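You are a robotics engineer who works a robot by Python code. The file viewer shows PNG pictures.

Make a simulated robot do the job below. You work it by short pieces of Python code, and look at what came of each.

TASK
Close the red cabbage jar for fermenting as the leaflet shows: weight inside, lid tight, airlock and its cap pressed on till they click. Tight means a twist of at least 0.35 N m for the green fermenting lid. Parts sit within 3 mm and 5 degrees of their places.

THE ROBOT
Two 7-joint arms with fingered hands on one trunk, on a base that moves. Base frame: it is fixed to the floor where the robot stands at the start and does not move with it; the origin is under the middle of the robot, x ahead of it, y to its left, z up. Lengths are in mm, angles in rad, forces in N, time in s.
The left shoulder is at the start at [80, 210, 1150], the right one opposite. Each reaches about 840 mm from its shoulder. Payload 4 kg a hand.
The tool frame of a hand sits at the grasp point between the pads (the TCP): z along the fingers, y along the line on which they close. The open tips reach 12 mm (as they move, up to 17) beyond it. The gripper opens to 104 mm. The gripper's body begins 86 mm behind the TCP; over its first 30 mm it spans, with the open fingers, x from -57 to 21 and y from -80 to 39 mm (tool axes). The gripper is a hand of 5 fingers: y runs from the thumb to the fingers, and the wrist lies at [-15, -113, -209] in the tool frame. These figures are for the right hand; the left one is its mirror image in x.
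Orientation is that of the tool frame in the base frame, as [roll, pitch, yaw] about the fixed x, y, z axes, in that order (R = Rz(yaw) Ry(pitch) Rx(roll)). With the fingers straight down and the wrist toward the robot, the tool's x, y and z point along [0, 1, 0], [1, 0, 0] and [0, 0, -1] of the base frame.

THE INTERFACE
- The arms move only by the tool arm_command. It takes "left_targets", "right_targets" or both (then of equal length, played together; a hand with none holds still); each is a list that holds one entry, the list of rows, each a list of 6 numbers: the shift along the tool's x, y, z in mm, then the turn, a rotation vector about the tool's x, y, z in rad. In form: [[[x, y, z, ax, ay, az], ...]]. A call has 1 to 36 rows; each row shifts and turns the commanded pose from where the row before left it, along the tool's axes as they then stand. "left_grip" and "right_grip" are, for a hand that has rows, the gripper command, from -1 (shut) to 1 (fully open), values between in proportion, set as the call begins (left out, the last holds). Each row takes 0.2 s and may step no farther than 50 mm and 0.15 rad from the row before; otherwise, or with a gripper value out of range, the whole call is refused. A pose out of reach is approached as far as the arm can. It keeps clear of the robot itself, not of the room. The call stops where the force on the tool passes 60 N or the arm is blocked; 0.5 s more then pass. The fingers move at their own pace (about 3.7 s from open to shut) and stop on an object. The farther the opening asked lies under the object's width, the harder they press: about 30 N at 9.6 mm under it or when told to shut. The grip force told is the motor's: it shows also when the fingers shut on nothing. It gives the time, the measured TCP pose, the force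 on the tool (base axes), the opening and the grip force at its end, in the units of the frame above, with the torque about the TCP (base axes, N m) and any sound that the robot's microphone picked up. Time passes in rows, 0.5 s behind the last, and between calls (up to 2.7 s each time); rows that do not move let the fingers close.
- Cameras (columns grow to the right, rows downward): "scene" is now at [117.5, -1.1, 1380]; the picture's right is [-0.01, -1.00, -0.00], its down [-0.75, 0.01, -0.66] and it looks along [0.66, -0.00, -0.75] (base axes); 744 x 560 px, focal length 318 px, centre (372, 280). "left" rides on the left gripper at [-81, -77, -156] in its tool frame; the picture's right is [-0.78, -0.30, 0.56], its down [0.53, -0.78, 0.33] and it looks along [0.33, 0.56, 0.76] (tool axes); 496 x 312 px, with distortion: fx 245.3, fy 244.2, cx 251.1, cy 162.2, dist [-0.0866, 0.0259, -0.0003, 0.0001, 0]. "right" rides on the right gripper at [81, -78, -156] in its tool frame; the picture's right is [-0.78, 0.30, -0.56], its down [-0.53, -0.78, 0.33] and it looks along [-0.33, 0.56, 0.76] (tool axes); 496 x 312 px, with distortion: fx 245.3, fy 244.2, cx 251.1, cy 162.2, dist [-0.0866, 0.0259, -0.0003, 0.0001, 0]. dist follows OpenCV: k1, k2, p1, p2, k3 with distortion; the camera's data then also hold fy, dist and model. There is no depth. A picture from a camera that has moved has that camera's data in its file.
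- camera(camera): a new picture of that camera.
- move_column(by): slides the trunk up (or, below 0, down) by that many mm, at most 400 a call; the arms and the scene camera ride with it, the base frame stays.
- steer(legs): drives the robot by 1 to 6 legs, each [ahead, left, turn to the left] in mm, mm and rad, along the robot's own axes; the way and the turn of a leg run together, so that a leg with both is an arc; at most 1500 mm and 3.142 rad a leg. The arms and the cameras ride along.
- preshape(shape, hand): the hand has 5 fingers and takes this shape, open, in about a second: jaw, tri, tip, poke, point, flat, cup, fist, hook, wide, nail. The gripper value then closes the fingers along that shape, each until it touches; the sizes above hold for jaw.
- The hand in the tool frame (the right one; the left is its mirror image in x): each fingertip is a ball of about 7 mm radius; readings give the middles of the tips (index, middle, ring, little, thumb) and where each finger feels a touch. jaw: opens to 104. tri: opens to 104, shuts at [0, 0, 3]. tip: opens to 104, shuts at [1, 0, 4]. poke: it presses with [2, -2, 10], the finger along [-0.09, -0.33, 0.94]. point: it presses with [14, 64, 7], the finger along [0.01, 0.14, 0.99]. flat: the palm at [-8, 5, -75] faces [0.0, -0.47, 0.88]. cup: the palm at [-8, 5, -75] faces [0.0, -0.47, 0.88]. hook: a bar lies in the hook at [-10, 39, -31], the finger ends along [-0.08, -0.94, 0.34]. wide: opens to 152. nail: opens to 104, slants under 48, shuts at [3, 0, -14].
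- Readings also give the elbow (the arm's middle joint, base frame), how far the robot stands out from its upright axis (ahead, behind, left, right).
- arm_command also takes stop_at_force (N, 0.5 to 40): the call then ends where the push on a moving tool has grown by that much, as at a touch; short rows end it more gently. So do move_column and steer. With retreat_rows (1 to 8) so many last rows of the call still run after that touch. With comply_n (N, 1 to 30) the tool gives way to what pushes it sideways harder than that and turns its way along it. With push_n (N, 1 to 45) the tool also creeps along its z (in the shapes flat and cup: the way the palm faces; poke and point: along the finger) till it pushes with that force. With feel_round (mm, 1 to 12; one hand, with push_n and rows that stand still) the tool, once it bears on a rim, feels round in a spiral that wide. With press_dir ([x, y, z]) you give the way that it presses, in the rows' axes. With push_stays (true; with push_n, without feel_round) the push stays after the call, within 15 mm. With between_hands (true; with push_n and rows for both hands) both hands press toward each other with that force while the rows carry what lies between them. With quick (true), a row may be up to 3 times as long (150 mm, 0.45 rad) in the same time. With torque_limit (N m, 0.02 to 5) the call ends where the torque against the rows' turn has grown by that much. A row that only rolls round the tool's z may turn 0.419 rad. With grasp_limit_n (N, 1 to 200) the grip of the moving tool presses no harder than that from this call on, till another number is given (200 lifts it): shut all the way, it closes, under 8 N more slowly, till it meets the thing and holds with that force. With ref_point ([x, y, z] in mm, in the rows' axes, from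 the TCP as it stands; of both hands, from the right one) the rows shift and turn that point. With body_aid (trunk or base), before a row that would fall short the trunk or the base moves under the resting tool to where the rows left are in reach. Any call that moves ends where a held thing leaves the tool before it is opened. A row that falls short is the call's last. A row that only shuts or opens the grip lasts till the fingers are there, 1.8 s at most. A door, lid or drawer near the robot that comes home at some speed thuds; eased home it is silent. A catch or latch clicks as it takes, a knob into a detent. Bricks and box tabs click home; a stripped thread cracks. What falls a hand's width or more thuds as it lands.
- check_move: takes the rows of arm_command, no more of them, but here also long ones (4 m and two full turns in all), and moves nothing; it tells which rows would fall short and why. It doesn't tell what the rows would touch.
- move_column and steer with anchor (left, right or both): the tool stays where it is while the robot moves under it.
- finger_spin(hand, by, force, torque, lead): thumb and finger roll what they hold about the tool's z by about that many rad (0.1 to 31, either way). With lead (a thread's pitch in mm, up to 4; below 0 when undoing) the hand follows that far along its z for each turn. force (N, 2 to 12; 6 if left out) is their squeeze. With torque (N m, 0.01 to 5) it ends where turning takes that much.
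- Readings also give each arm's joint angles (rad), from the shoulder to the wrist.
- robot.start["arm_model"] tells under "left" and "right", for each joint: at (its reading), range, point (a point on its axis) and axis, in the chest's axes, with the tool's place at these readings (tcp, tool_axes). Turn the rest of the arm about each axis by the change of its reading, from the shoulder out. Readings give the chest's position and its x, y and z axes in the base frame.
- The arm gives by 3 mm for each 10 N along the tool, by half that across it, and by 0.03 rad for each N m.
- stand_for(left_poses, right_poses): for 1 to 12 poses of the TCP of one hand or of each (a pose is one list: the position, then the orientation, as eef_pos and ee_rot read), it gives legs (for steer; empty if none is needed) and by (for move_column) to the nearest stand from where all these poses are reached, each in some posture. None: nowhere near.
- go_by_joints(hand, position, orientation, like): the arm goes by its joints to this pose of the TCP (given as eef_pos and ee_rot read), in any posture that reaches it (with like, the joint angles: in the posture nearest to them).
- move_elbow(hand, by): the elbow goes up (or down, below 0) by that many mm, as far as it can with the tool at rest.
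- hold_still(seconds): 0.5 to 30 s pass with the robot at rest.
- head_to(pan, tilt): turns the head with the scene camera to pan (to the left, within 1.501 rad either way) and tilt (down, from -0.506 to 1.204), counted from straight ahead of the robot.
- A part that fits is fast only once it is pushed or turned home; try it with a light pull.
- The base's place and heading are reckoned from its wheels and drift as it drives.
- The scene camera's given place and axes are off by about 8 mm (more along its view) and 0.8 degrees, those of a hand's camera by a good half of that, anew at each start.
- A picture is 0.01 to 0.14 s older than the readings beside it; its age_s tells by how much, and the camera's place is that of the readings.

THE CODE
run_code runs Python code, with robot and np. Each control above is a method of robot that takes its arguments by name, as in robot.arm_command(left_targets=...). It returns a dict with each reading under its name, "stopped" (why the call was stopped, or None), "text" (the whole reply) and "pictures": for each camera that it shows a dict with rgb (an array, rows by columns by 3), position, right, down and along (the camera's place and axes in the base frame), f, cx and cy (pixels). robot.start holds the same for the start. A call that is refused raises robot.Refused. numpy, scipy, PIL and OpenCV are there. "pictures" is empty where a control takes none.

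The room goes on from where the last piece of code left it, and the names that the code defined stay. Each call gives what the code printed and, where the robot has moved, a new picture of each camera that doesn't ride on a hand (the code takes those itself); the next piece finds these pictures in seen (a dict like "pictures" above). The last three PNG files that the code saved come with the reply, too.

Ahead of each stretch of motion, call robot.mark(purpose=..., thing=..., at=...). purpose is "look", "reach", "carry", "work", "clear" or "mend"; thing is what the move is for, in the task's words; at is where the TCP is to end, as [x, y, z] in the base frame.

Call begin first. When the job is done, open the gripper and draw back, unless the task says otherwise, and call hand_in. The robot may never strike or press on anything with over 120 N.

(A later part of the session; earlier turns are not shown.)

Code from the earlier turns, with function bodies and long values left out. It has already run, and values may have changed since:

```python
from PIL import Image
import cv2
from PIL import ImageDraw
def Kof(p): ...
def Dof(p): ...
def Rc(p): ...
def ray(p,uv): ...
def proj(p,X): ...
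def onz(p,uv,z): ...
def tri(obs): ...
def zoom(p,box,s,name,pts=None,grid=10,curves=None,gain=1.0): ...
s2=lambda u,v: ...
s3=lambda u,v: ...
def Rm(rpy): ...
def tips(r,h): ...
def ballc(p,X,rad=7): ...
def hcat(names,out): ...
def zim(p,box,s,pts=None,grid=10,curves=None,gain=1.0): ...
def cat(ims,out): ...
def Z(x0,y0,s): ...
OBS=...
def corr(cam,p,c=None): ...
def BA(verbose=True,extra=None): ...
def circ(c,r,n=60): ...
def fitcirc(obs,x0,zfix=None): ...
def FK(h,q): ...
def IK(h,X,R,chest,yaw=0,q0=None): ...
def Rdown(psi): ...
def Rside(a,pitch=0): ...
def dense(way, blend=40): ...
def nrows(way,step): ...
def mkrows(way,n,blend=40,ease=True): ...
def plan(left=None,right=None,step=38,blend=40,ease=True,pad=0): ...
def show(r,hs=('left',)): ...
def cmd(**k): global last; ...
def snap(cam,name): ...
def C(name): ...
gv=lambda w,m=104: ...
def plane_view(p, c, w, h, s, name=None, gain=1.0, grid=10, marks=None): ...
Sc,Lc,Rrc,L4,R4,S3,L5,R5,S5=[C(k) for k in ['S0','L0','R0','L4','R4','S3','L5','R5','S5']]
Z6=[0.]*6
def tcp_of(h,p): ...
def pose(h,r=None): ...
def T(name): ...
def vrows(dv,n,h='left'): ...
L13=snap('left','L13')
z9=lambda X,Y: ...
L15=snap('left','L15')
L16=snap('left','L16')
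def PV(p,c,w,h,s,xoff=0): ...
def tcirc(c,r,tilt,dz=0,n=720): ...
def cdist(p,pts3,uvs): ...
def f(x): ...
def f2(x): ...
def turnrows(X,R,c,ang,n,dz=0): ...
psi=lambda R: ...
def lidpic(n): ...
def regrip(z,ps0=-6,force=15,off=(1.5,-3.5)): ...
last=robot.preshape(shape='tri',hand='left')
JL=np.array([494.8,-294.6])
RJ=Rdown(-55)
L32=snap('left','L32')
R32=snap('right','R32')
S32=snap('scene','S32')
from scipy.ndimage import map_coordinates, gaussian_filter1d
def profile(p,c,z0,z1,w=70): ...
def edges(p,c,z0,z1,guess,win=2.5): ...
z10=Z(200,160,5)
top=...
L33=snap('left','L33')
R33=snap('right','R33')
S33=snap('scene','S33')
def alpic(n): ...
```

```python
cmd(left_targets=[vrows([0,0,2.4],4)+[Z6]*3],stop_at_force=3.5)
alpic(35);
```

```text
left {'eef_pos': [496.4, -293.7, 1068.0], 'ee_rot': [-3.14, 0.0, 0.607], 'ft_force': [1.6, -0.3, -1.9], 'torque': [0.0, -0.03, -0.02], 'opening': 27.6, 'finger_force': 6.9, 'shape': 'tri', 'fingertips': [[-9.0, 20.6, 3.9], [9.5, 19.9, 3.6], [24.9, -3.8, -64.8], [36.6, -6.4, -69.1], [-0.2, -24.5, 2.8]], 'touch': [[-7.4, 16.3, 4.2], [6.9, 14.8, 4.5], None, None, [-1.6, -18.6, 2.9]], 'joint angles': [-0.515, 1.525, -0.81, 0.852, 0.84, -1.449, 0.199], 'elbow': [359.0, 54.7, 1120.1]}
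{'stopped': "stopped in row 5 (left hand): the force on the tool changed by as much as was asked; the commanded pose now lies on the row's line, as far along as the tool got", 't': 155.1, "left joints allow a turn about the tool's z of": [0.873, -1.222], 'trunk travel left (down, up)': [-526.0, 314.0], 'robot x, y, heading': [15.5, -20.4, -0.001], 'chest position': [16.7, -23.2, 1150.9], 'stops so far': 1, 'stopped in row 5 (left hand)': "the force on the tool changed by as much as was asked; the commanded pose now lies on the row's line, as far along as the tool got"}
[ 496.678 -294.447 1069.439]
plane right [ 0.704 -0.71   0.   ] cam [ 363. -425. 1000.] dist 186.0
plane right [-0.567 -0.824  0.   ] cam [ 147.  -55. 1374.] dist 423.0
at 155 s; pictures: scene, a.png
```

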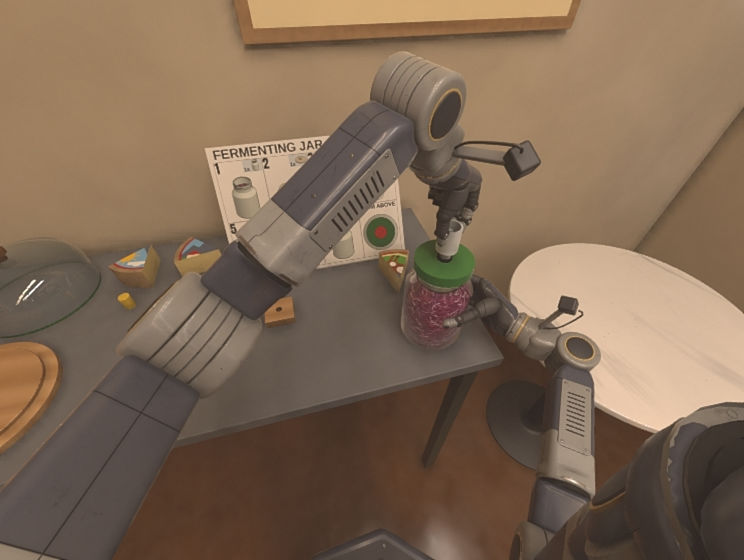

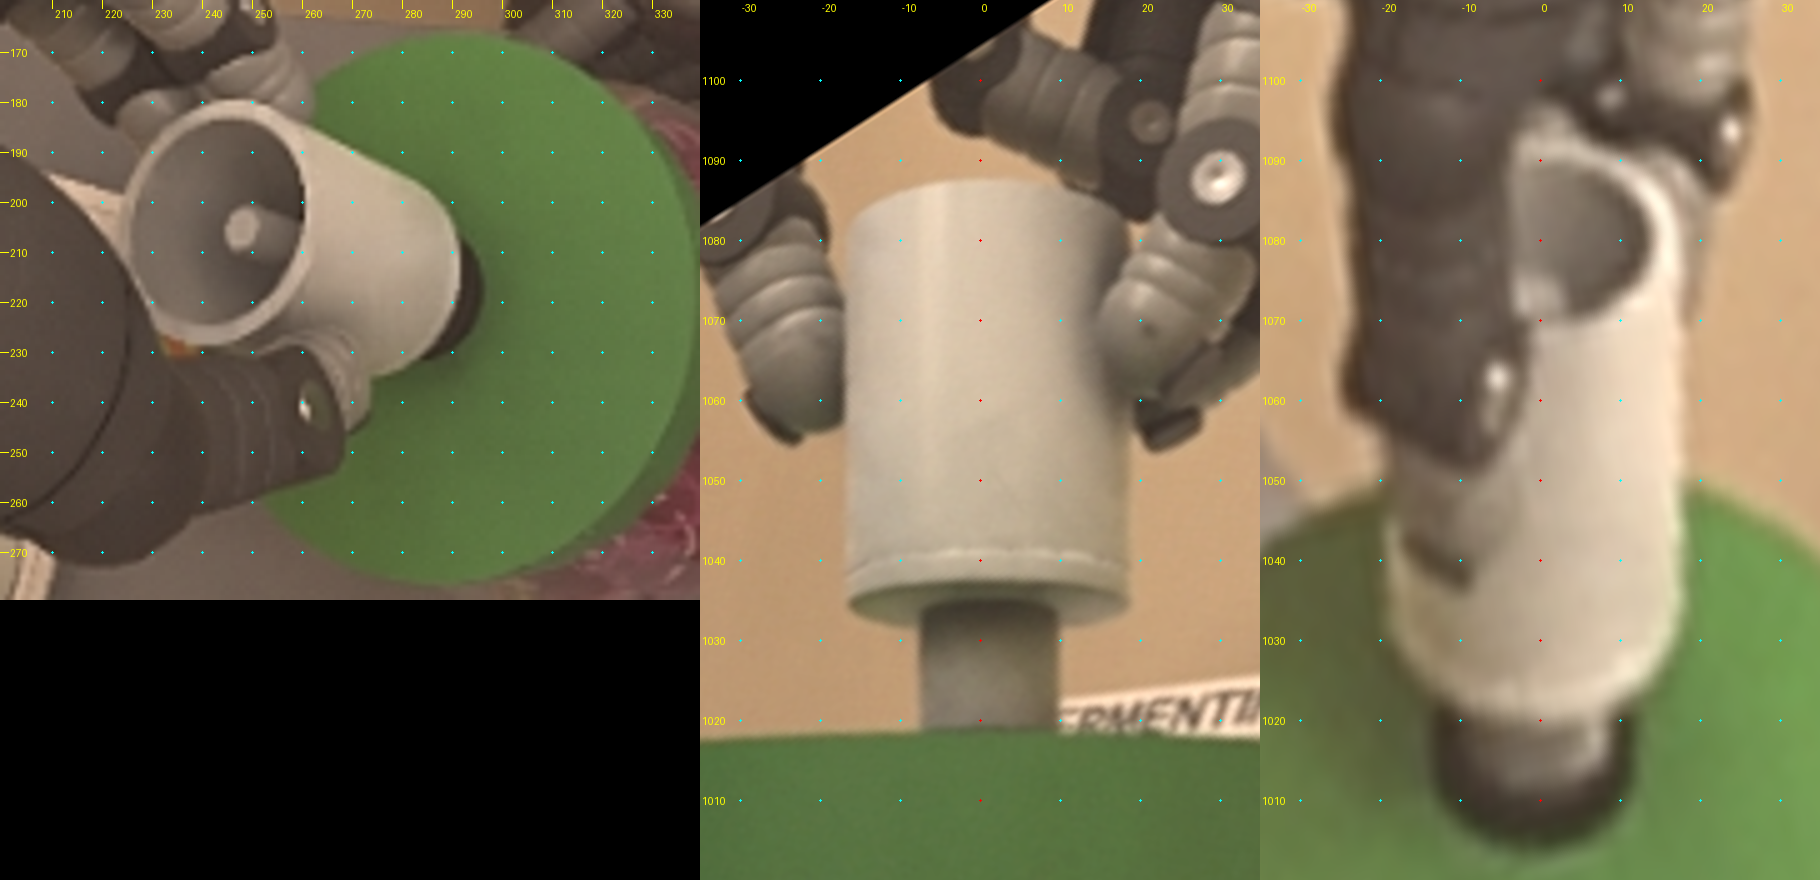

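```python
z11=Z(150,90,5)
FL,e_=tri([(L16,z11(251,113)),(L15,z11(147,43)),(Lc,OBS['float']['L0']),(Sc,OBS['float']['S0'])]);print(FL,e_)
print(fitcirc([(L16,[z11(*v) for v in [(265,75),(285,100),(272,135),(250,151),(217,128),(232,92)]])],[754,328,848,10],FL[2]))
def top_view(p,c,w,s,z,gain=1.3):
    xs=c[0]+w-(np.arange(2*w*s)+.5)/s;ys=c[1]+w-(np.arange(2*w*s)+.5)/s
    Yg,Xg=np.meshgrid(ys,xs);uv=proj(p,np.c_[Xg.ravel(),Yg.ravel(),np.full(Xg.size,z)]).astype(np.float32).reshape(*Xg.shape,2)
    im=Image.fromarray(cv2.remap(np.clip(p['rgb']*gain,0,255).astype(np.uint8),uv[...,0],uv[...,1],cv2.INTER_CUBIC));dr=ImageDraw.Draw(im)
    for r_ in (10,40,60,80):dr.ellipse([(w-r_)*s,(w-r_)*s,(w+r_)*s,(w+r_)*s],outline='cyan')
    return im
cat([top_view(Sc,FL,140,2,819),top_view(Sc,FL,140,2,869),top_view(L13,FL,140,2,819)],'a.png')
```

```text
[751.863 325.842 851.705] [1.0, 1.0, 1.4, 0.8]
(array([753.003, 326.147, 851.705,  11.639]), np.float64(0.7383046601899164))
at 155 s; pictures: a.png
```

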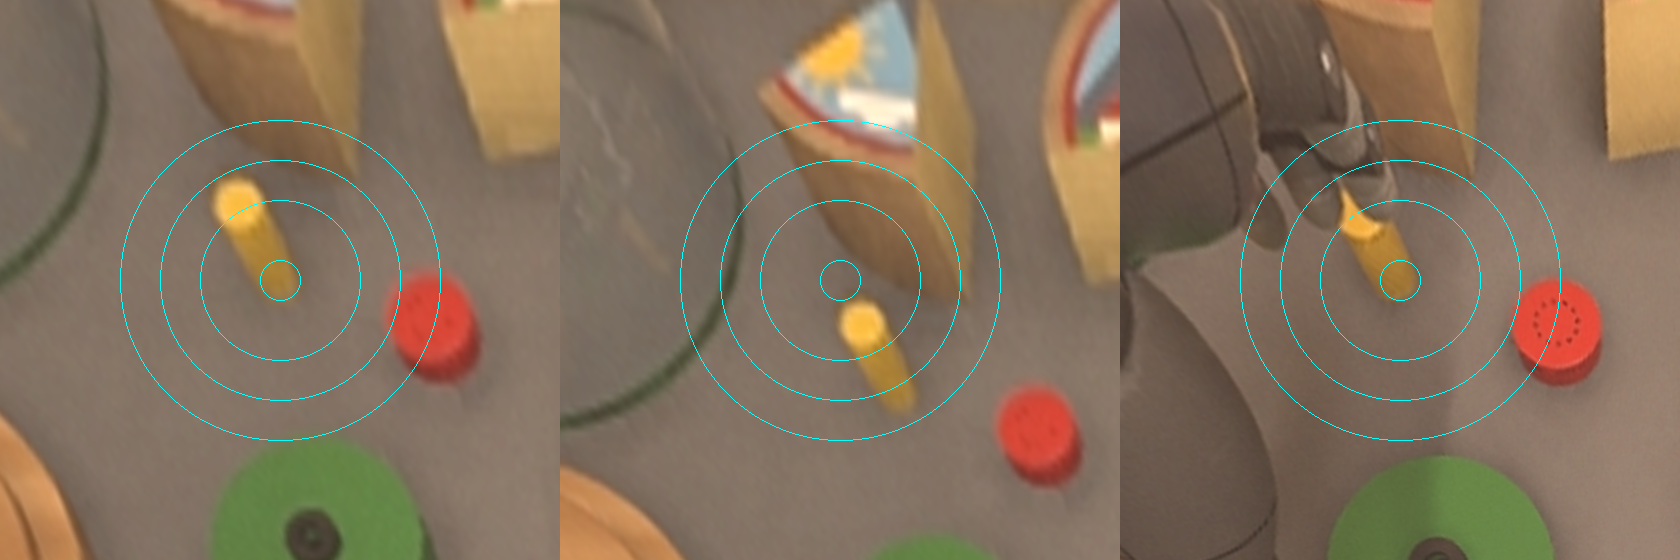

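```python
X,R=pose('left');FLp=np.array([752.5,326.]);RF=Rdown(20)
robot.mark(purpose='clear',thing='airlock',at=[X[0],X[1],1120])
cmd(left_targets=[[Z6]*3],left_grip=gv(48));assert last['left_finger_force']<2 and last['left_opening']>42
pl=plan(left=[((X[0],X[1],1125),R),((640,100,1050),Rdown(-10)),((*FLp,925),RF),((*FLp,895),RF)],blend=28,pad=1)
ck=robot.check_move(**pl)['text'];print(ck);assert ck.startswith('every')
robot.mark(purpose='reach',thing='yellow float of the airlock',at=[752.5,326,849])
cmd(**pl)
L36=snap('left','L36');R36=snap('right','R36');S36=snap('scene','S36');print(T('L36')[0])
cat([zim(L36,(190,100,400,300),5,curves=[proj(L36,circ((*FLp,851),11)),proj(L36,circ((*FLp,819),11)),proj(L36,circ((721.4,246,829.5),21.4))])],'a.png')
cat([plane_view(R36,(*JL,1045),60,55,6),plane_view(S36,(*JL,1045),60,65,6)],'b.png')
```

```text
left {'eef_pos': [496.1, -293.5, 1068.5], 'ee_rot': [-3.138, 0.0, 0.607], 'ft_force': [-1.0, -0.1, 0.0], 'mean force': [0.12, -0.15, -0.3], 'torque': [0.0, 0.01, 0.02], 'opening': 47.3, 'finger_force': 0.0, 'shape': 'tri', 'fingertips': [[-8.6, 30.9, 3.8], [8.8, 31.2, 3.6], [25.0, -7.0, -55.5], [36.2, -7.9, -62.4], [0.5, -32.5, 2.3]], 'joint angles': [-0.515, 1.525, -0.81, 0.85, 0.84, -1.449, 0.197], 'elbow': [359.0, 54.7, 1120.1]}
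{'stopped': None, 't': 156.9, "left joints allow a turn about the tool's z of": [0.873, -1.222], 'trunk travel left (down, up)': [-526.0, 314.0], 'robot x, y, heading': [15.5, -20.4, -0.001], 'chest position': [16.4, -22.9, 1150.8], 'stops so far': 1}
every row is in reach
left fingertips at the last pose, as now bent (base frame): [[784.0, 331.0, 891.0], [778.0, 347.0, 891.0], [737.0, 349.0, 951.0], [732.0, 359.0, 958.0], [722.0, 317.0, 892.0]]
left {'eef_pos': [751.4, 327.9, 894.8], 'ee_rot': [-3.14, 0.0, 1.917], 'ft_force': [0.5, 0.6, 0.8], 'torque': [-0.02, 0.05, -0.02], 'opening': 47.3, 'finger_force': 0.0, 'shape': 'tri', 'fingertips': [[-8.6, 30.9, 3.8], [8.8, 31.2, 3.6], [24.8, -6.2, -54.7], [36.6, -8.5, -61.5], [0.5, -32.5, 2.3]], 'joint angles': [0.414, 1.241, -0.702, 0.641, 0.449, -1.133, 0.363], 'elbow': [342.3, 312.0, 1038.1]}
{'stopped': None, 't': 162.9, "left joints allow a turn about the tool's z of": [0.698, -0.698], 'trunk travel left (down, up)': [-526.0, 314.0], 'robot x, y, heading': [15.5, -20.4, -0.001], 'chest position': [17.0, -20.8, 1149.9], 'stops so far': 1}
[751.883 327.756 894.164]
plane right [ 0.704 -0.71   0.   ] cam [ 363. -425. 1000.] dist 186.0
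plane right [-0.57  -0.821  0.   ] cam [ 147.  -53. 1373.] dist 423.0
at 163 s; pictures: scene, a.png, b.png
```

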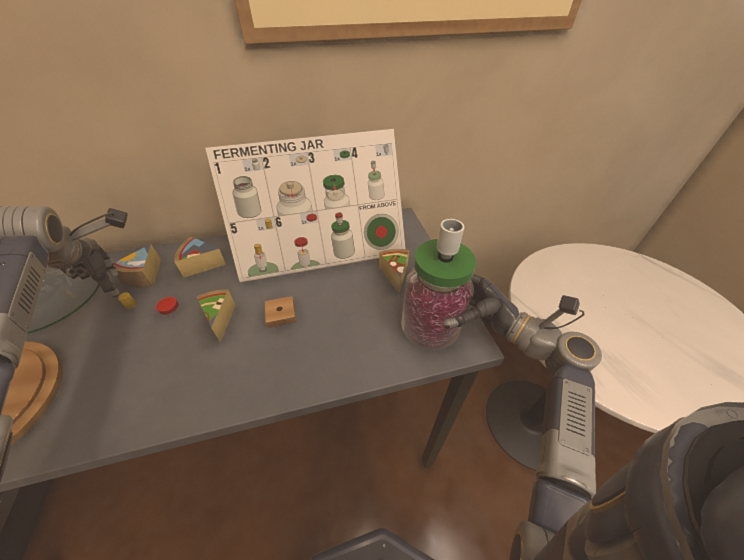

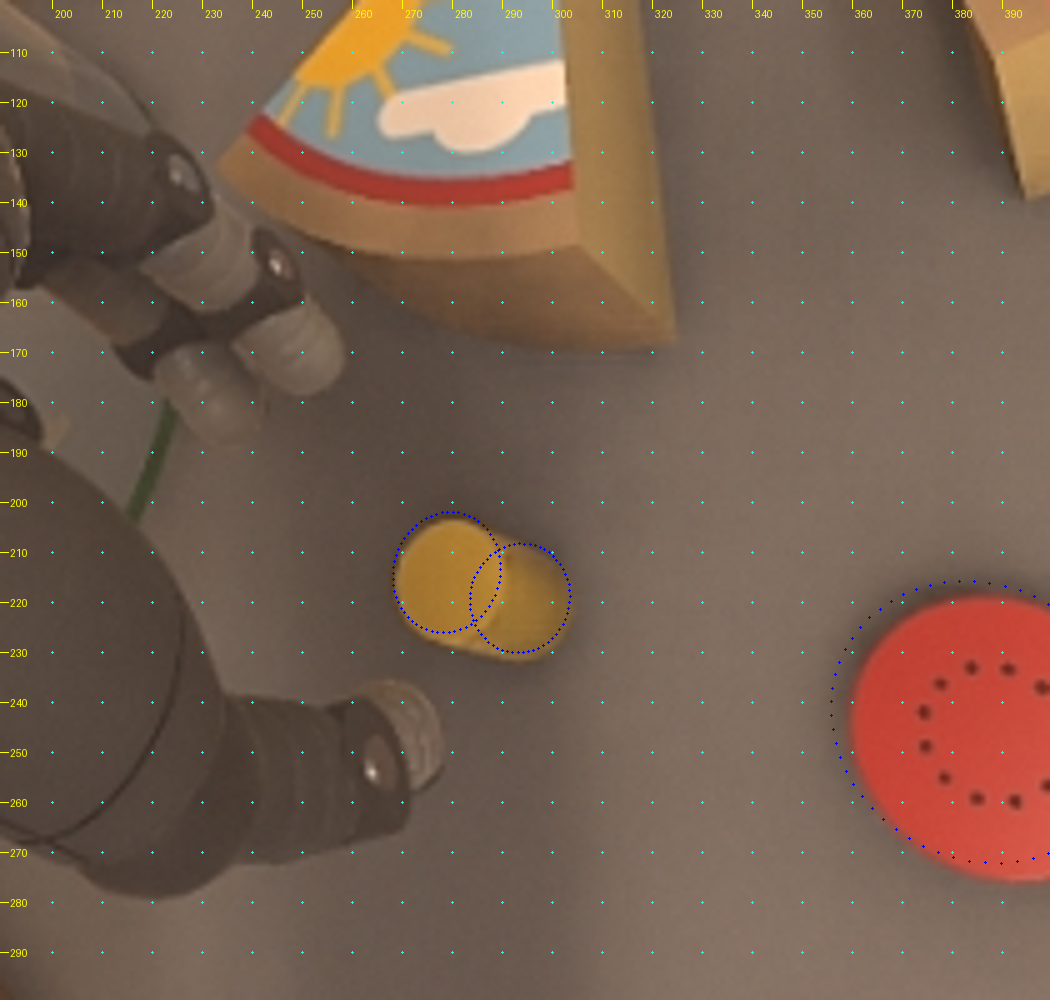

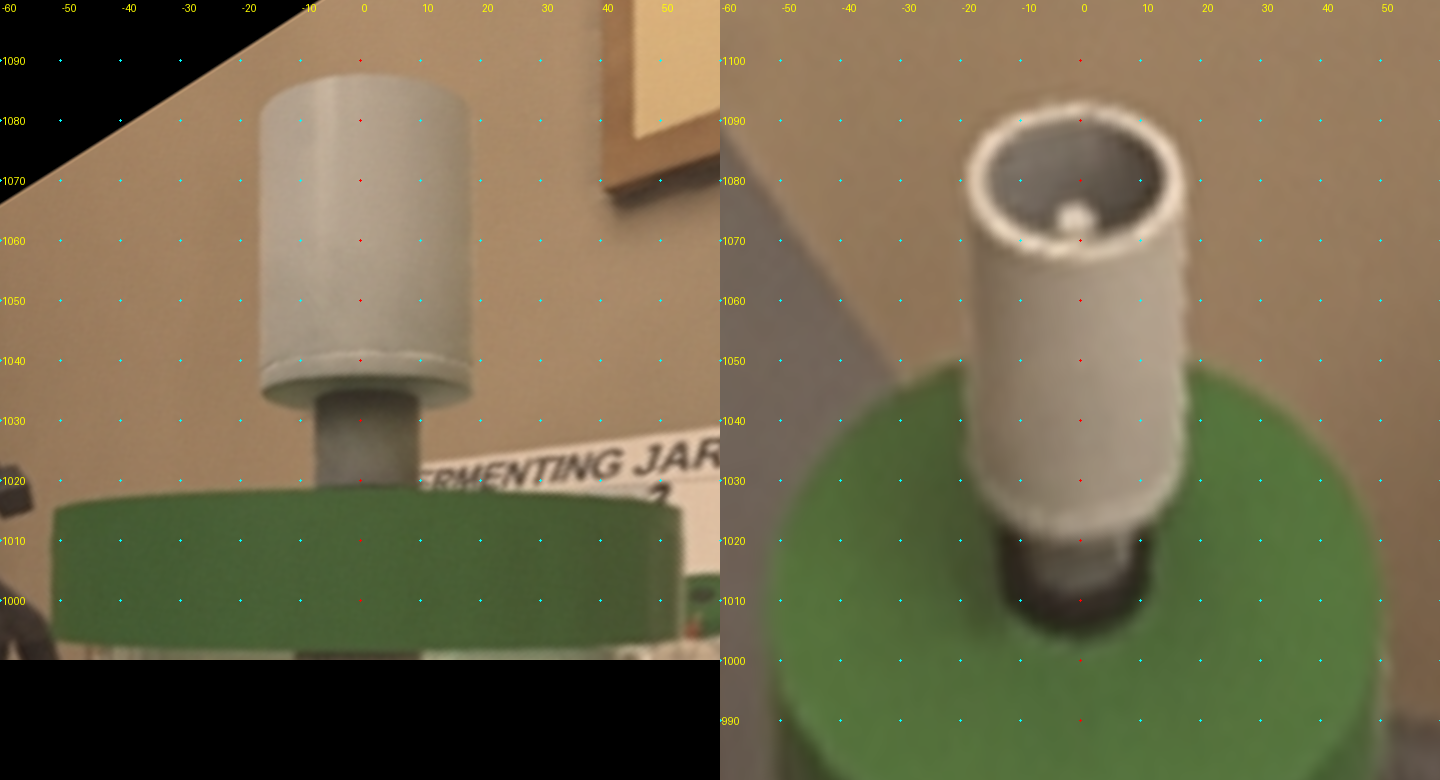

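```python
z12=Z(190,100,5)
print(tri([(L36,z12(452,579)),(L16,z11(251,113)),(L15,z11(147,43))]),tri([(L36,z12(991,735)),(L13,z9(1608,244))]))
FLp=onz(L36,z12(452,579),850.5)[:2];print(FLp)
G=np.r_[FLp,848]+1.2*RF[:,1]
cmd(**plan(left=[(G+[0,0,20],RF),(G,RF)],step=10,pad=1),left_grip=gv(35))
L37=snap('left','L37');print(T('L37')[0])
cat([zim(L37,(190,130,330,270),6,gain=1.3,curves=[proj(L37,circ((*FLp,850.5),11)),proj(L37,circ((*FLp,819),11))])],'a.png')
```

```text
(array([750.451, 323.996, 853.389]), [0.4, 0.5, 0.2]) (array([718.295, 244.551, 833.359]), [1.0, 1.0])
[751.099 325.042]
left {'eef_pos': [751.8, 325.2, 848.5], 'ee_rot': [-3.139, 0.0, 1.924], 'ft_force': [0.9, -0.8, 0.8], 'torque': [-0.02, 0.01, -0.01], 'opening': 34.3, 'finger_force': 0.2, 'shape': 'tri', 'fingertips': [[-8.3, 24.0, 3.8], [9.1, 25.3, 4.1], [24.8, -6.2, -54.7], [36.6, -8.5, -61.5], [0.2, -24.6, 2.9]], 'joint angles': [0.391, 1.182, -0.705, 0.581, 0.417, -1.031, 0.384], 'elbow': [341.3, 305.5, 1023.6]}
{'stopped': None, 't': 165.2, "left joints allow a turn about the tool's z of": [0.698, -0.698], 'trunk travel left (down, up)': [-526.0, 314.0], 'robot x, y, heading': [15.5, -20.4, -0.001], 'chest position': [17.0, -20.8, 1149.9], 'stops so far': 1}
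[753.938 324.43  848.69 ]
at 165 s; pictures: scene, a.png
```

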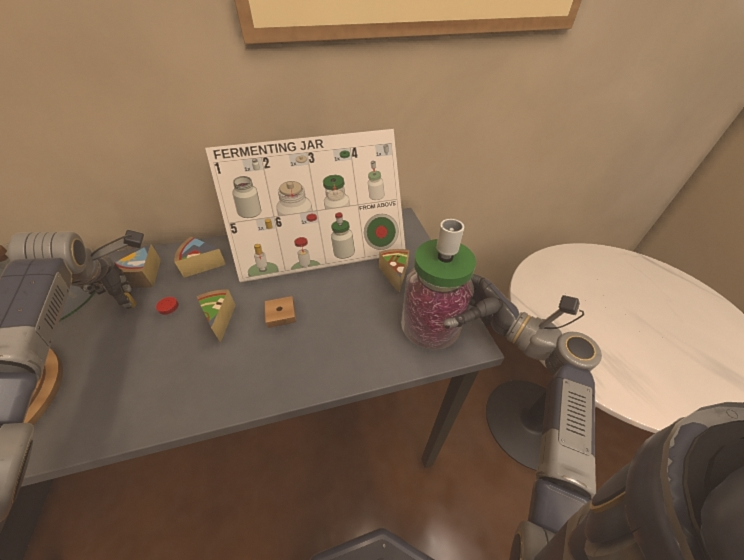

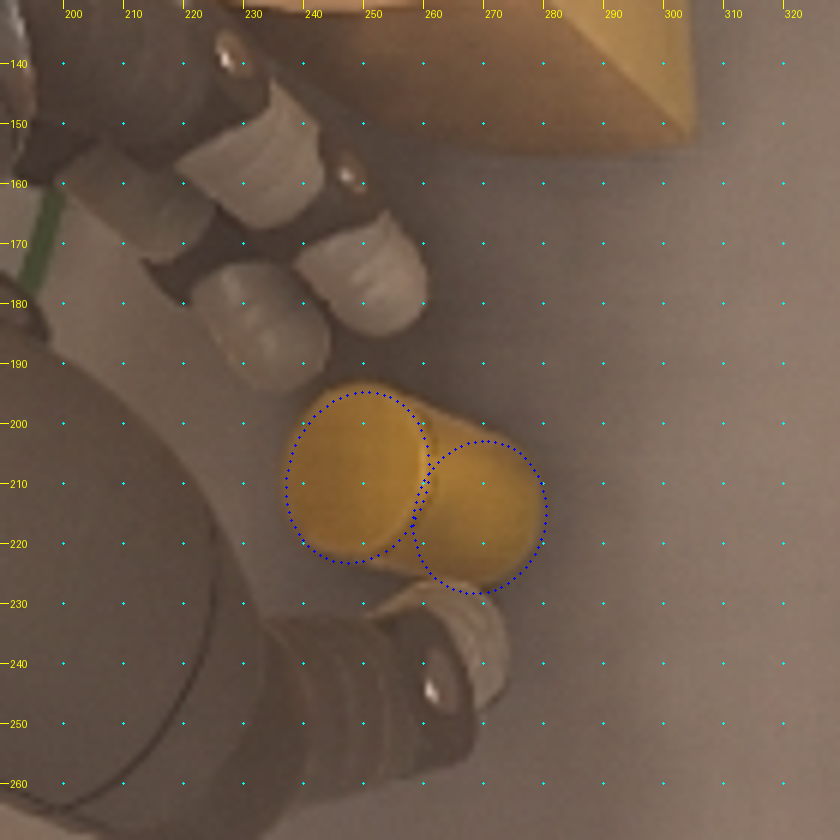

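```python
cmd(left_targets=[[Z6]*8],left_grip=-1,grasp_limit_n=4)
L38=snap('left','L38');print(T('L38')[0])
cat([zim(L38,(190,130,330,270),6,gain=1.3,curves=[proj(L38,circ((*FLp,850.5),11)),proj(L38,circ((*FLp,819),11))])],'a.png')
```

```text
left {'eef_pos': [751.8, 325.1, 848.4], 'ee_rot': [-3.139, 0.0, 1.924], 'ft_force': [0.7, 0.6, 1.3], 'mean force': [-0.01, 0.06, 0.18], 'torque': [0.01, 0.01, 0.03], 'opening': 14.5, 'finger_force': 3.5, 'shape': 'tri', 'fingertips': [[-8.4, 11.2, 3.6], [8.8, 14.1, 4.6], [25.6, -5.8, -62.1], [36.3, -5.7, -67.8], [-0.5, -17.1, 3.6]], 'touch': [[-6.7, 7.2, 3.7], [6.0, 9.4, 3.8], None, None, [0.2, -11.3, 3.2]], 'joint angles': [0.391, 1.182, -0.705, 0.581, 0.417, -1.031, 0.384], 'elbow': [341.3, 305.5, 1023.6]}
{'stopped': None, 't': 167.8, "left joints allow a turn about the tool's z of": [0.698, -0.698], 'trunk travel left (down, up)': [-526.0, 314.0], 'robot x, y, heading': [15.5, -20.4, -0.001], 'chest position': [17.0, -20.9, 1149.9], 'stops so far': 1}
[753.927 324.413 848.676]
at 168 s; pictures: scene, a.png
```

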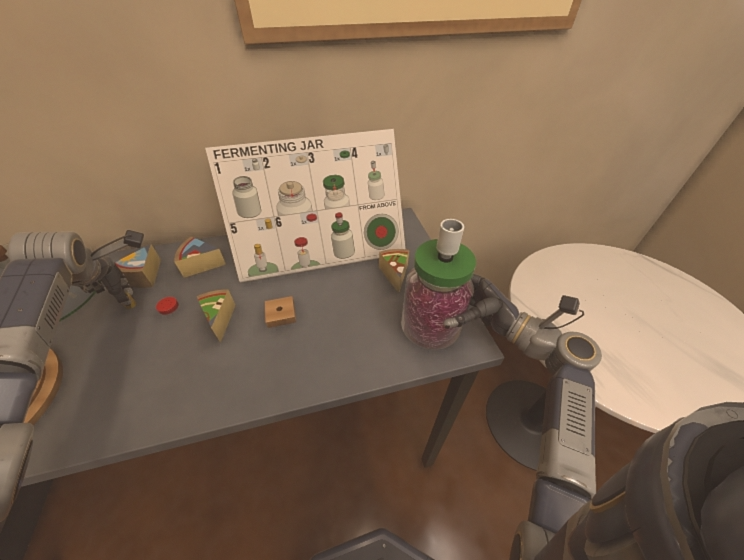

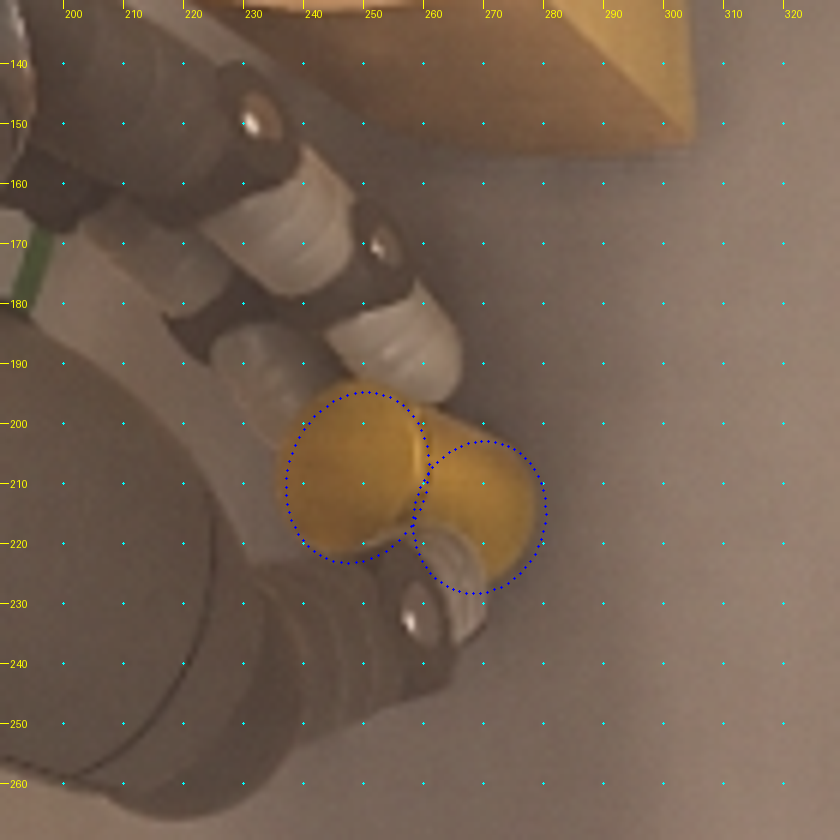

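```python
X,R=pose('left');Xj=np.array([495.6,-295.0,1115])
pl=plan(left=[(X+[-3,0,70],R),((620,80,1075),Rdown(-15)),((510,-240,1140),Rdown(-50)),(Xj+[0,0,22],RJ),(Xj,RJ)],blend=40,pad=2,step=37)
ck=robot.check_move(**pl)['text'];print(ck);assert ck.startswith('every')
robot.mark(purpose='carry',thing='yellow float of the airlock',at=[495.6,-295,1091])
cmd(**pl)
def toppic(n):
    L_=snap('left','L%d'%n);R_=snap('right','R%d'%n);S_=snap('scene','S%d'%n);print(T('L%d'%n)[0])
    cat([zim(L_,(210,160,320,270),6),plane_view(R_,(*JL,1080),35,45,8,gain=1.2),plane_view(S_,(*JL,1080),35,45,8,gain=1.4)],'a.png');return L_,R_,S_
L39,R39,S39=toppic(39)
```

```text
every row is in reach
left fingertips at the last pose, as now bent (base frame): [[492.0, -309.0, 1111.0], [508.0, -300.0, 1111.0], [509.0, -274.0, 1177.0], [518.0, -268.0, 1183.0], [483.0, -280.0, 1112.0]]
left {'eef_pos': [493.0, -292.7, 1115.6], 'ee_rot': [3.139, 0.002, 0.612], 'ft_force': [0.4, 0.2, -0.1], 'mean force': [-0.19, 0.11, -0.19], 'torque': [-0.05, 0.01, 0.02], 'opening': 13.9, 'finger_force': 3.8, 'shape': 'tri', 'fingertips': [[-8.4, 11.2, 3.6], [8.0, 14.7, 4.2], [25.1, -5.1, -62.6], [36.3, -5.7, -67.8], [-0.5, -17.1, 3.6]], 'touch': [[-4.9, 6.7, 4.0], [6.1, 8.6, 3.4], None, None, [-0.3, -11.6, 3.1]], 'joint angles': [-0.55, 1.621, -0.768, 0.785, 0.841, -1.508, 0.183], 'elbow': [358.2, 42.7, 1155.6]}
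{'stopped': None, 't': 174.9, "left joints allow a turn about the tool's z of": [0.698, -0.873], 'trunk travel left (down, up)': [-526.0, 314.0], 'robot x, y, heading': [15.5, -20.4, -0.001], 'chest position': [16.2, -23.0, 1151.4], 'stops so far': 1}
[ 492.678 -292.109 1116.034]
plane right [ 0.704 -0.71   0.   ] cam [ 363. -425. 1000.] dist 186.0
plane right [-0.567 -0.824  0.   ] cam [ 146.  -55. 1374.] dist 423.0
at 175 s; pictures: scene, a.png
```

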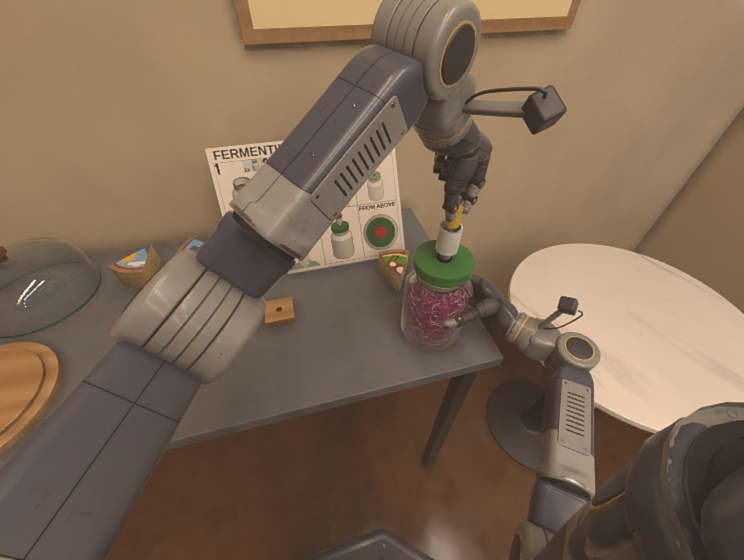

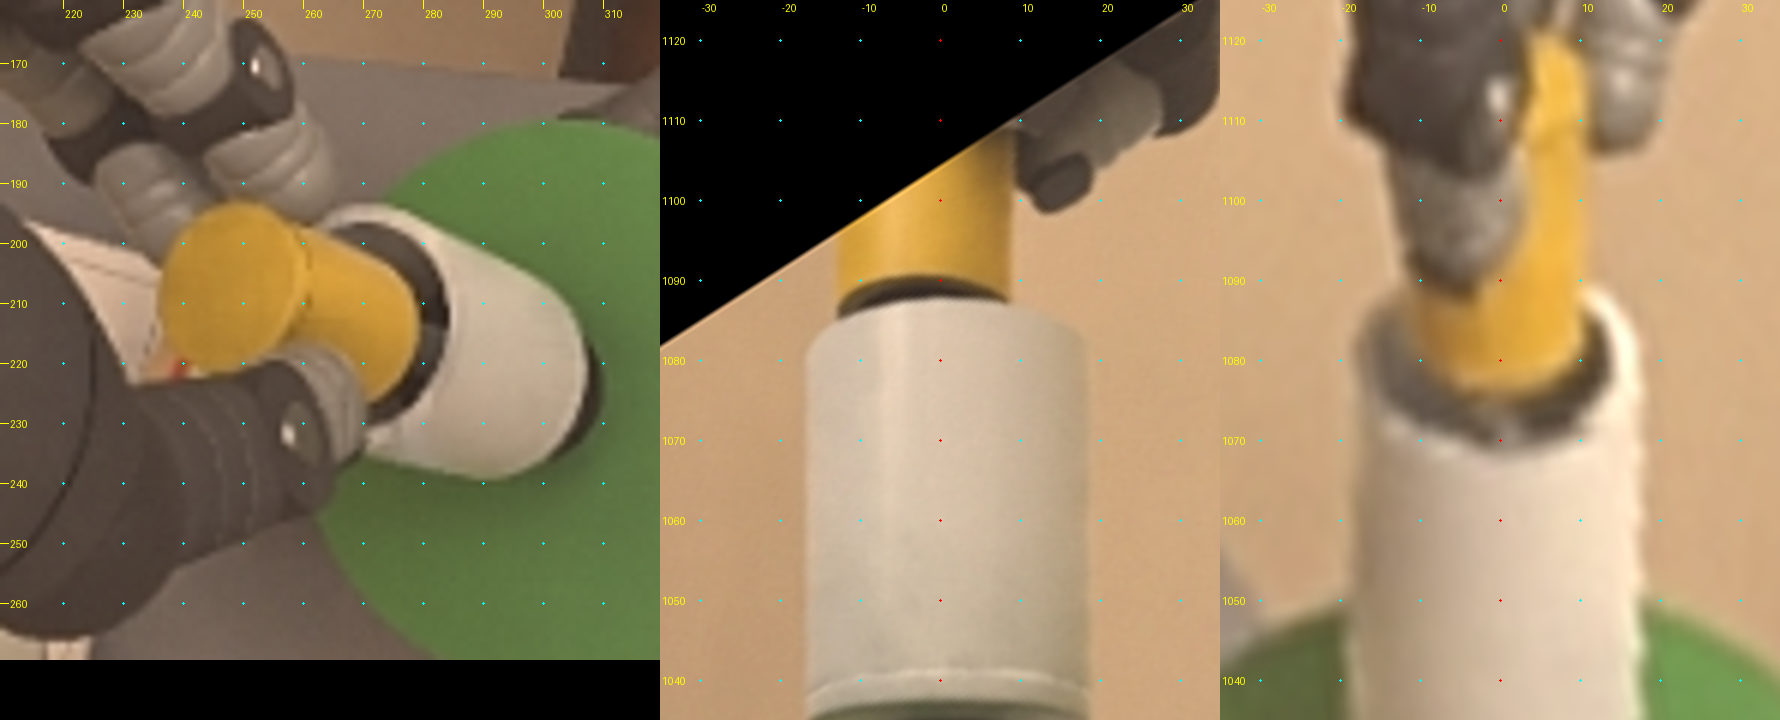

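```python
cmd(left_targets=[vrows([2.7,-1.2,-3],2)+vrows([0,0,-16],4)+vrows([0,0,-5.5],3)+[Z6]],stop_at_force=2.5)
L40,R40,S40=toppic(40)
```

```text
left {'eef_pos': [497.0, -295.4, 1092.1], 'ee_rot': [3.139, 0.002, 0.612], 'ft_force': [0.1, 0.0, 0.6], 'torque': [0.01, 0.01, 0.02], 'opening': 15.7, 'finger_force': 4.3, 'shape': 'tri', 'fingertips': [[-8.8, 10.5, 3.7], [8.5, 14.3, 3.2], [25.1, -5.1, -62.6], [36.3, -5.7, -67.8], [-0.2, -18.7, 3.2]], 'touch': [[-6.6, 7.7, 5.5], [7.1, 8.8, 3.0], None, None, [1.2, -12.5, 3.2]], 'joint angles': [-0.534, 1.58, -0.801, 0.806, 0.852, -1.468, 0.192], 'elbow': [356.4, 48.7, 1144.9]}
{'stopped': "stopped in row 10 (left hand): the force on the tool changed by as much as was asked; the commanded pose now lies on the row's line, as far along as the tool got", 't': 177.6, "left joints allow a turn about the tool's z of": [0.873, -1.047], 'trunk travel left (down, up)': [-527.0, 313.0], 'robot x, y, heading': [15.5, -20.4, -0.001], 'chest position': [16.2, -22.9, 1151.7], 'stops so far': 1, 'stopped in row 10 (left hand)': "the force on the tool changed by as much as was asked; the commanded pose now lies on the row's line, as far along as the tool got"}
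[ 496.333 -294.915 1093.069]
plane right [ 0.704 -0.71   0.   ] cam [ 363. -425. 1000.] dist 186.0
plane right [-0.567 -0.824  0.   ] cam [ 146.  -55. 1375.] dist 423.0
at 178 s; pictures: scene, a.png
```

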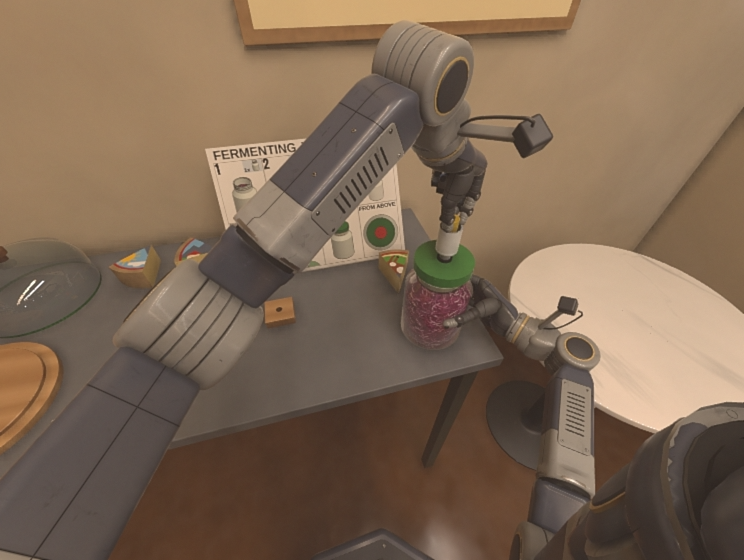

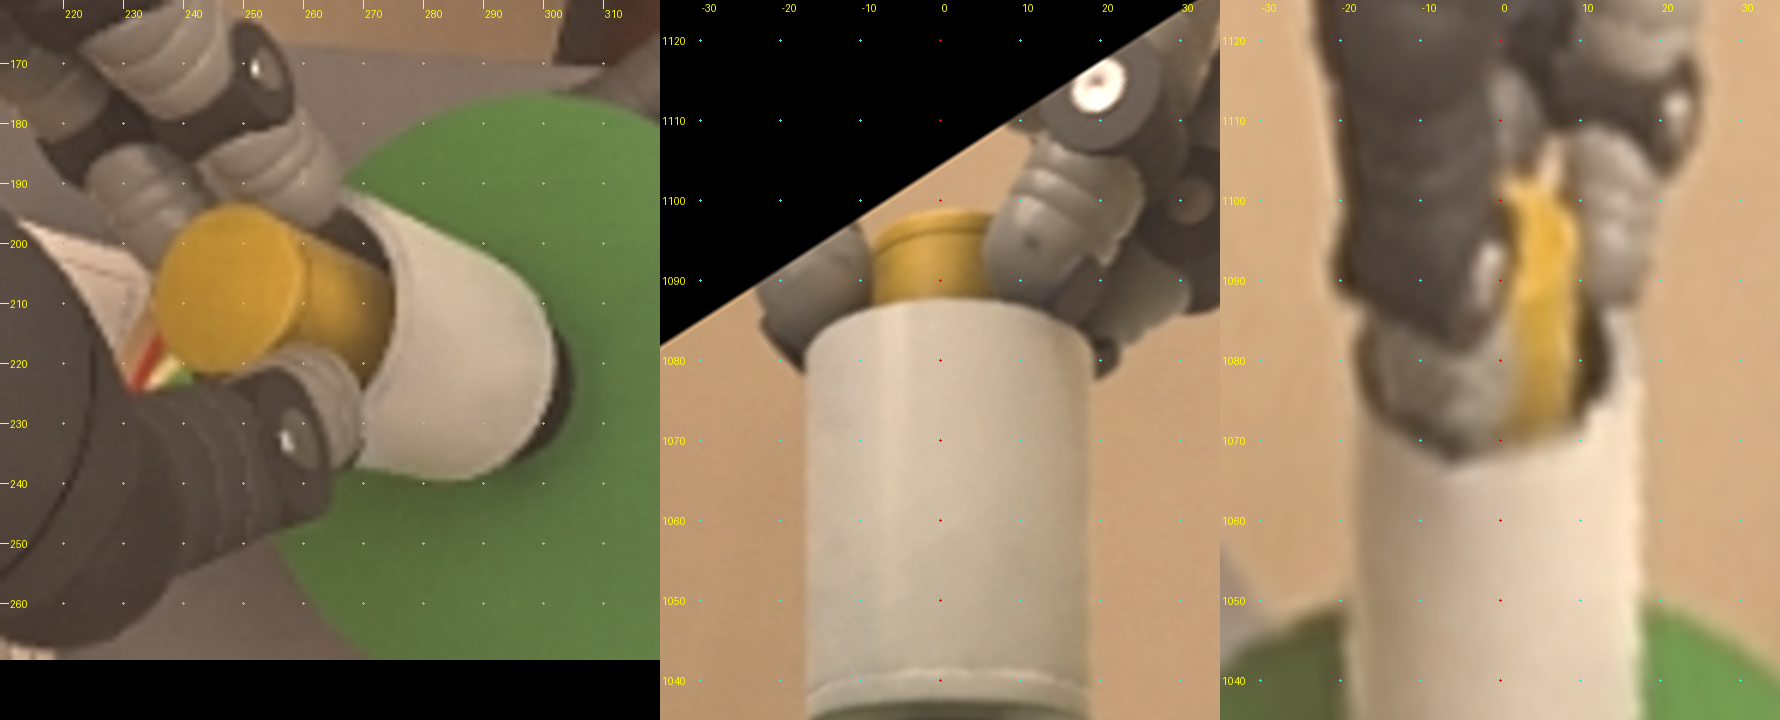

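```python
X,R=pose('left')
robot.mark(purpose='clear',thing='yellow float of the airlock',at=[X[0],X[1],1110])
cmd(left_targets=[vrows([0,0,1.5],3)+[Z6]+vrows([0,0,14],2)],left_grip=gv(34))
L41,R41,S41=toppic(41)
```

```text
left {'eef_pos': [495.1, -295.0, 1107.6], 'ee_rot': [3.139, 0.002, 0.612], 'ft_force': [0.4, 0.9, -0.5], 'torque': [0.02, 0.03, -0.01], 'opening': 34.0, 'finger_force': 0.0, 'shape': 'tri', 'fingertips': [[-9.1, 24.0, 3.6], [9.2, 24.5, 3.7], [24.5, -7.7, -55.0], [35.6, -7.7, -61.8], [0.9, -25.7, 2.6]], 'joint angles': [-0.546, 1.616, -0.791, 0.777, 0.857, -1.485, 0.183], 'elbow': [356.7, 45.9, 1154.7]}
{'stopped': None, 't': 179.9, "left joints allow a turn about the tool's z of": [0.698, -1.047], 'trunk travel left (down, up)': [-527.0, 313.0], 'robot x, y, heading': [15.5, -20.4, -0.001], 'chest position': [16.2, -23.0, 1151.7], 'stops so far': 1}
[ 494.831 -295.852 1108.594]
plane right [ 0.704 -0.71   0.   ] cam [ 363. -425. 1000.] dist 186.0
plane right [-0.567 -0.824  0.   ] cam [ 146.  -55. 1375.] dist 423.0
at 180 s; pictures: scene, a.png
```

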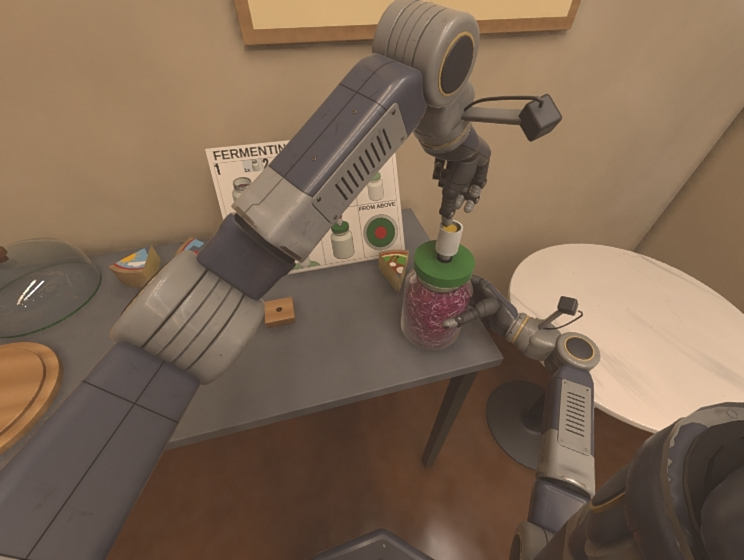

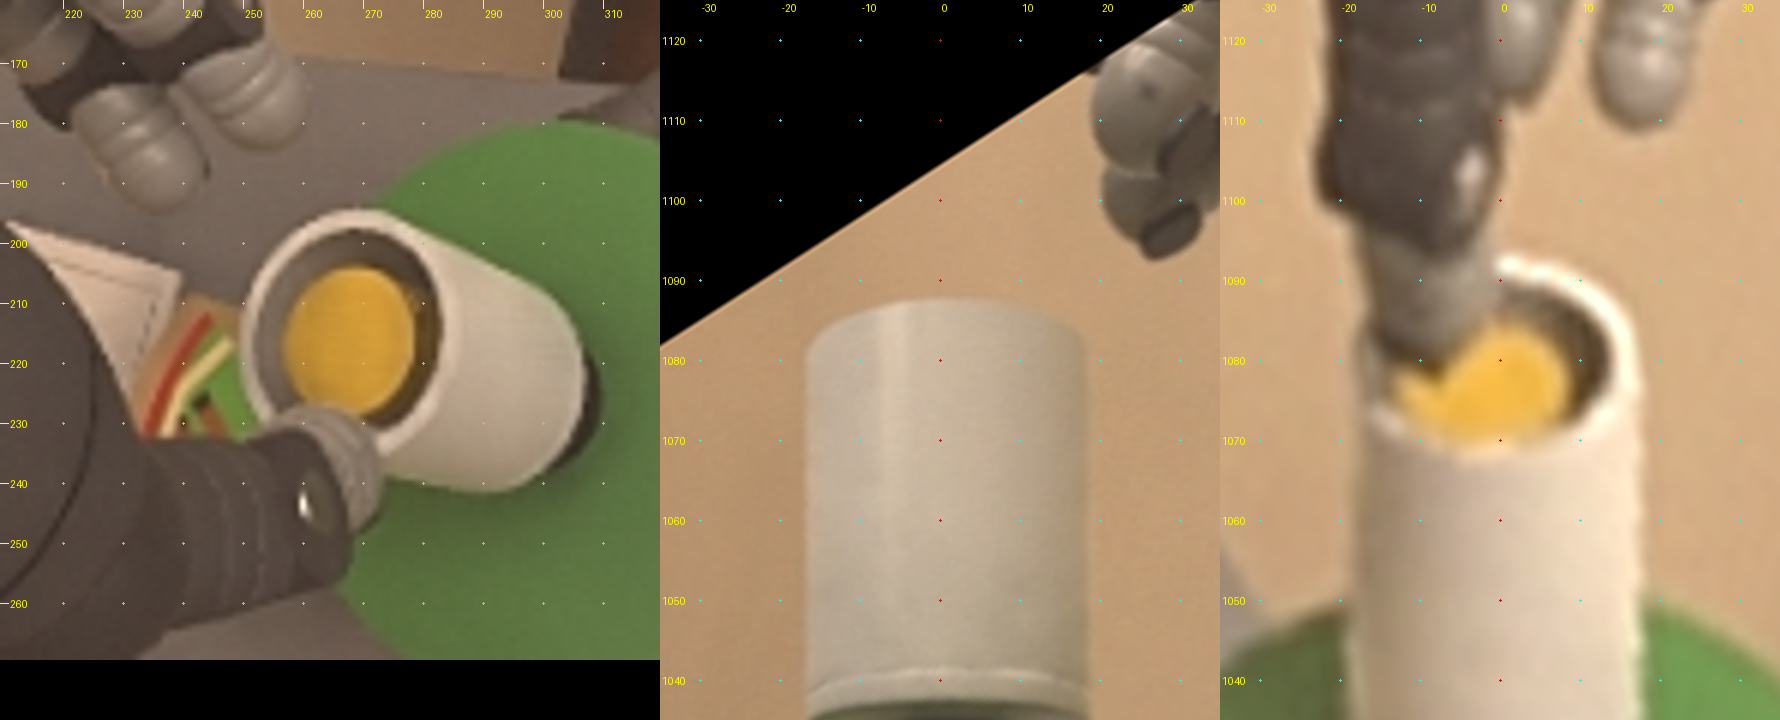

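```python
z13=Z(210,160,6);p41=PV(S41,(*JL,1080),35,45,8,1220)
print('float',tri([(L41,z13(350,342)),(S41,p41(1482,392))]),'rim',tri([(L41,z13(349,334)),(S41,p41(1496,358))]))
X,R=pose('left');CP=np.array([719.8,245.2]);RC=Rdown(8)
pl=plan(left=[(X+[0,10,25],R),((640,100,1040),Rdown(-15)),((*CP,905),RC),((*CP,872),RC)],blend=28,pad=1)
ck=robot.check_move(**pl)['text'];print(ck);assert ck.startswith('every')
robot.mark(purpose='reach',thing='red cap of the airlock',at=[719.8,245.2,830])
cmd(**pl,left_grip=gv(57))
L42=snap('left','L42');S42=snap('scene','S42');print(T('L42')[0])
cat([zim(L42,(200,140,350,290),6,curves=[proj(L42,circ((*CP,831),21.3)),proj(L42,circ((*CP,819),21.3))]),plane_view(S42,(*JL,1070),35,45,8,gain=1.2)],'a.png')
```

```text
float (array([ 497.068, -292.693, 1075.848]), [0.7, 0.7]) rim (array([ 494.404, -293.236, 1081.28 ]), [0.5, 0.5])
every row is in reach
left fingertips at the last pose, as now bent (base frame): [[746.0, 240.0, 866.0], [743.0, 258.0, 866.0], [709.0, 270.0, 925.0], [708.0, 280.0, 932.0], [696.0, 243.0, 867.0]]
left {'eef_pos': [721.1, 246.2, 870.4], 'ee_rot': [-3.141, -0.002, 1.708], 'ft_force': [1.0, 0.1, 0.4], 'torque': [0.03, 0.03, 0.0], 'opening': 57.1, 'finger_force': 0.0, 'shape': 'tri', 'fingertips': [[-9.3, 36.4, 4.2], [8.3, 34.7, 4.1], [24.5, -7.7, -55.0], [35.6, -7.7, -61.8], [0.4, -36.4, 2.9]], 'joint angles': [0.428, 1.073, -0.756, 0.937, 0.466, -1.189, 0.33], 'elbow': [323.3, 307.1, 997.3]}
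{'stopped': None, 't': 185.8, "left joints allow a turn about the tool's z of": [1.047, -1.222], 'trunk travel left (down, up)': [-527.0, 313.0], 'robot x, y, heading': [15.5, -20.4, -0.001], 'chest position': [17.0, -22.1, 1151.3], 'stops so far': 1}
[720.691 246.391 871.423]
plane right [-0.57  -0.822  0.   ] cam [ 147.  -53. 1374.] dist 423.0
at 186 s; pictures: scene, a.png
```

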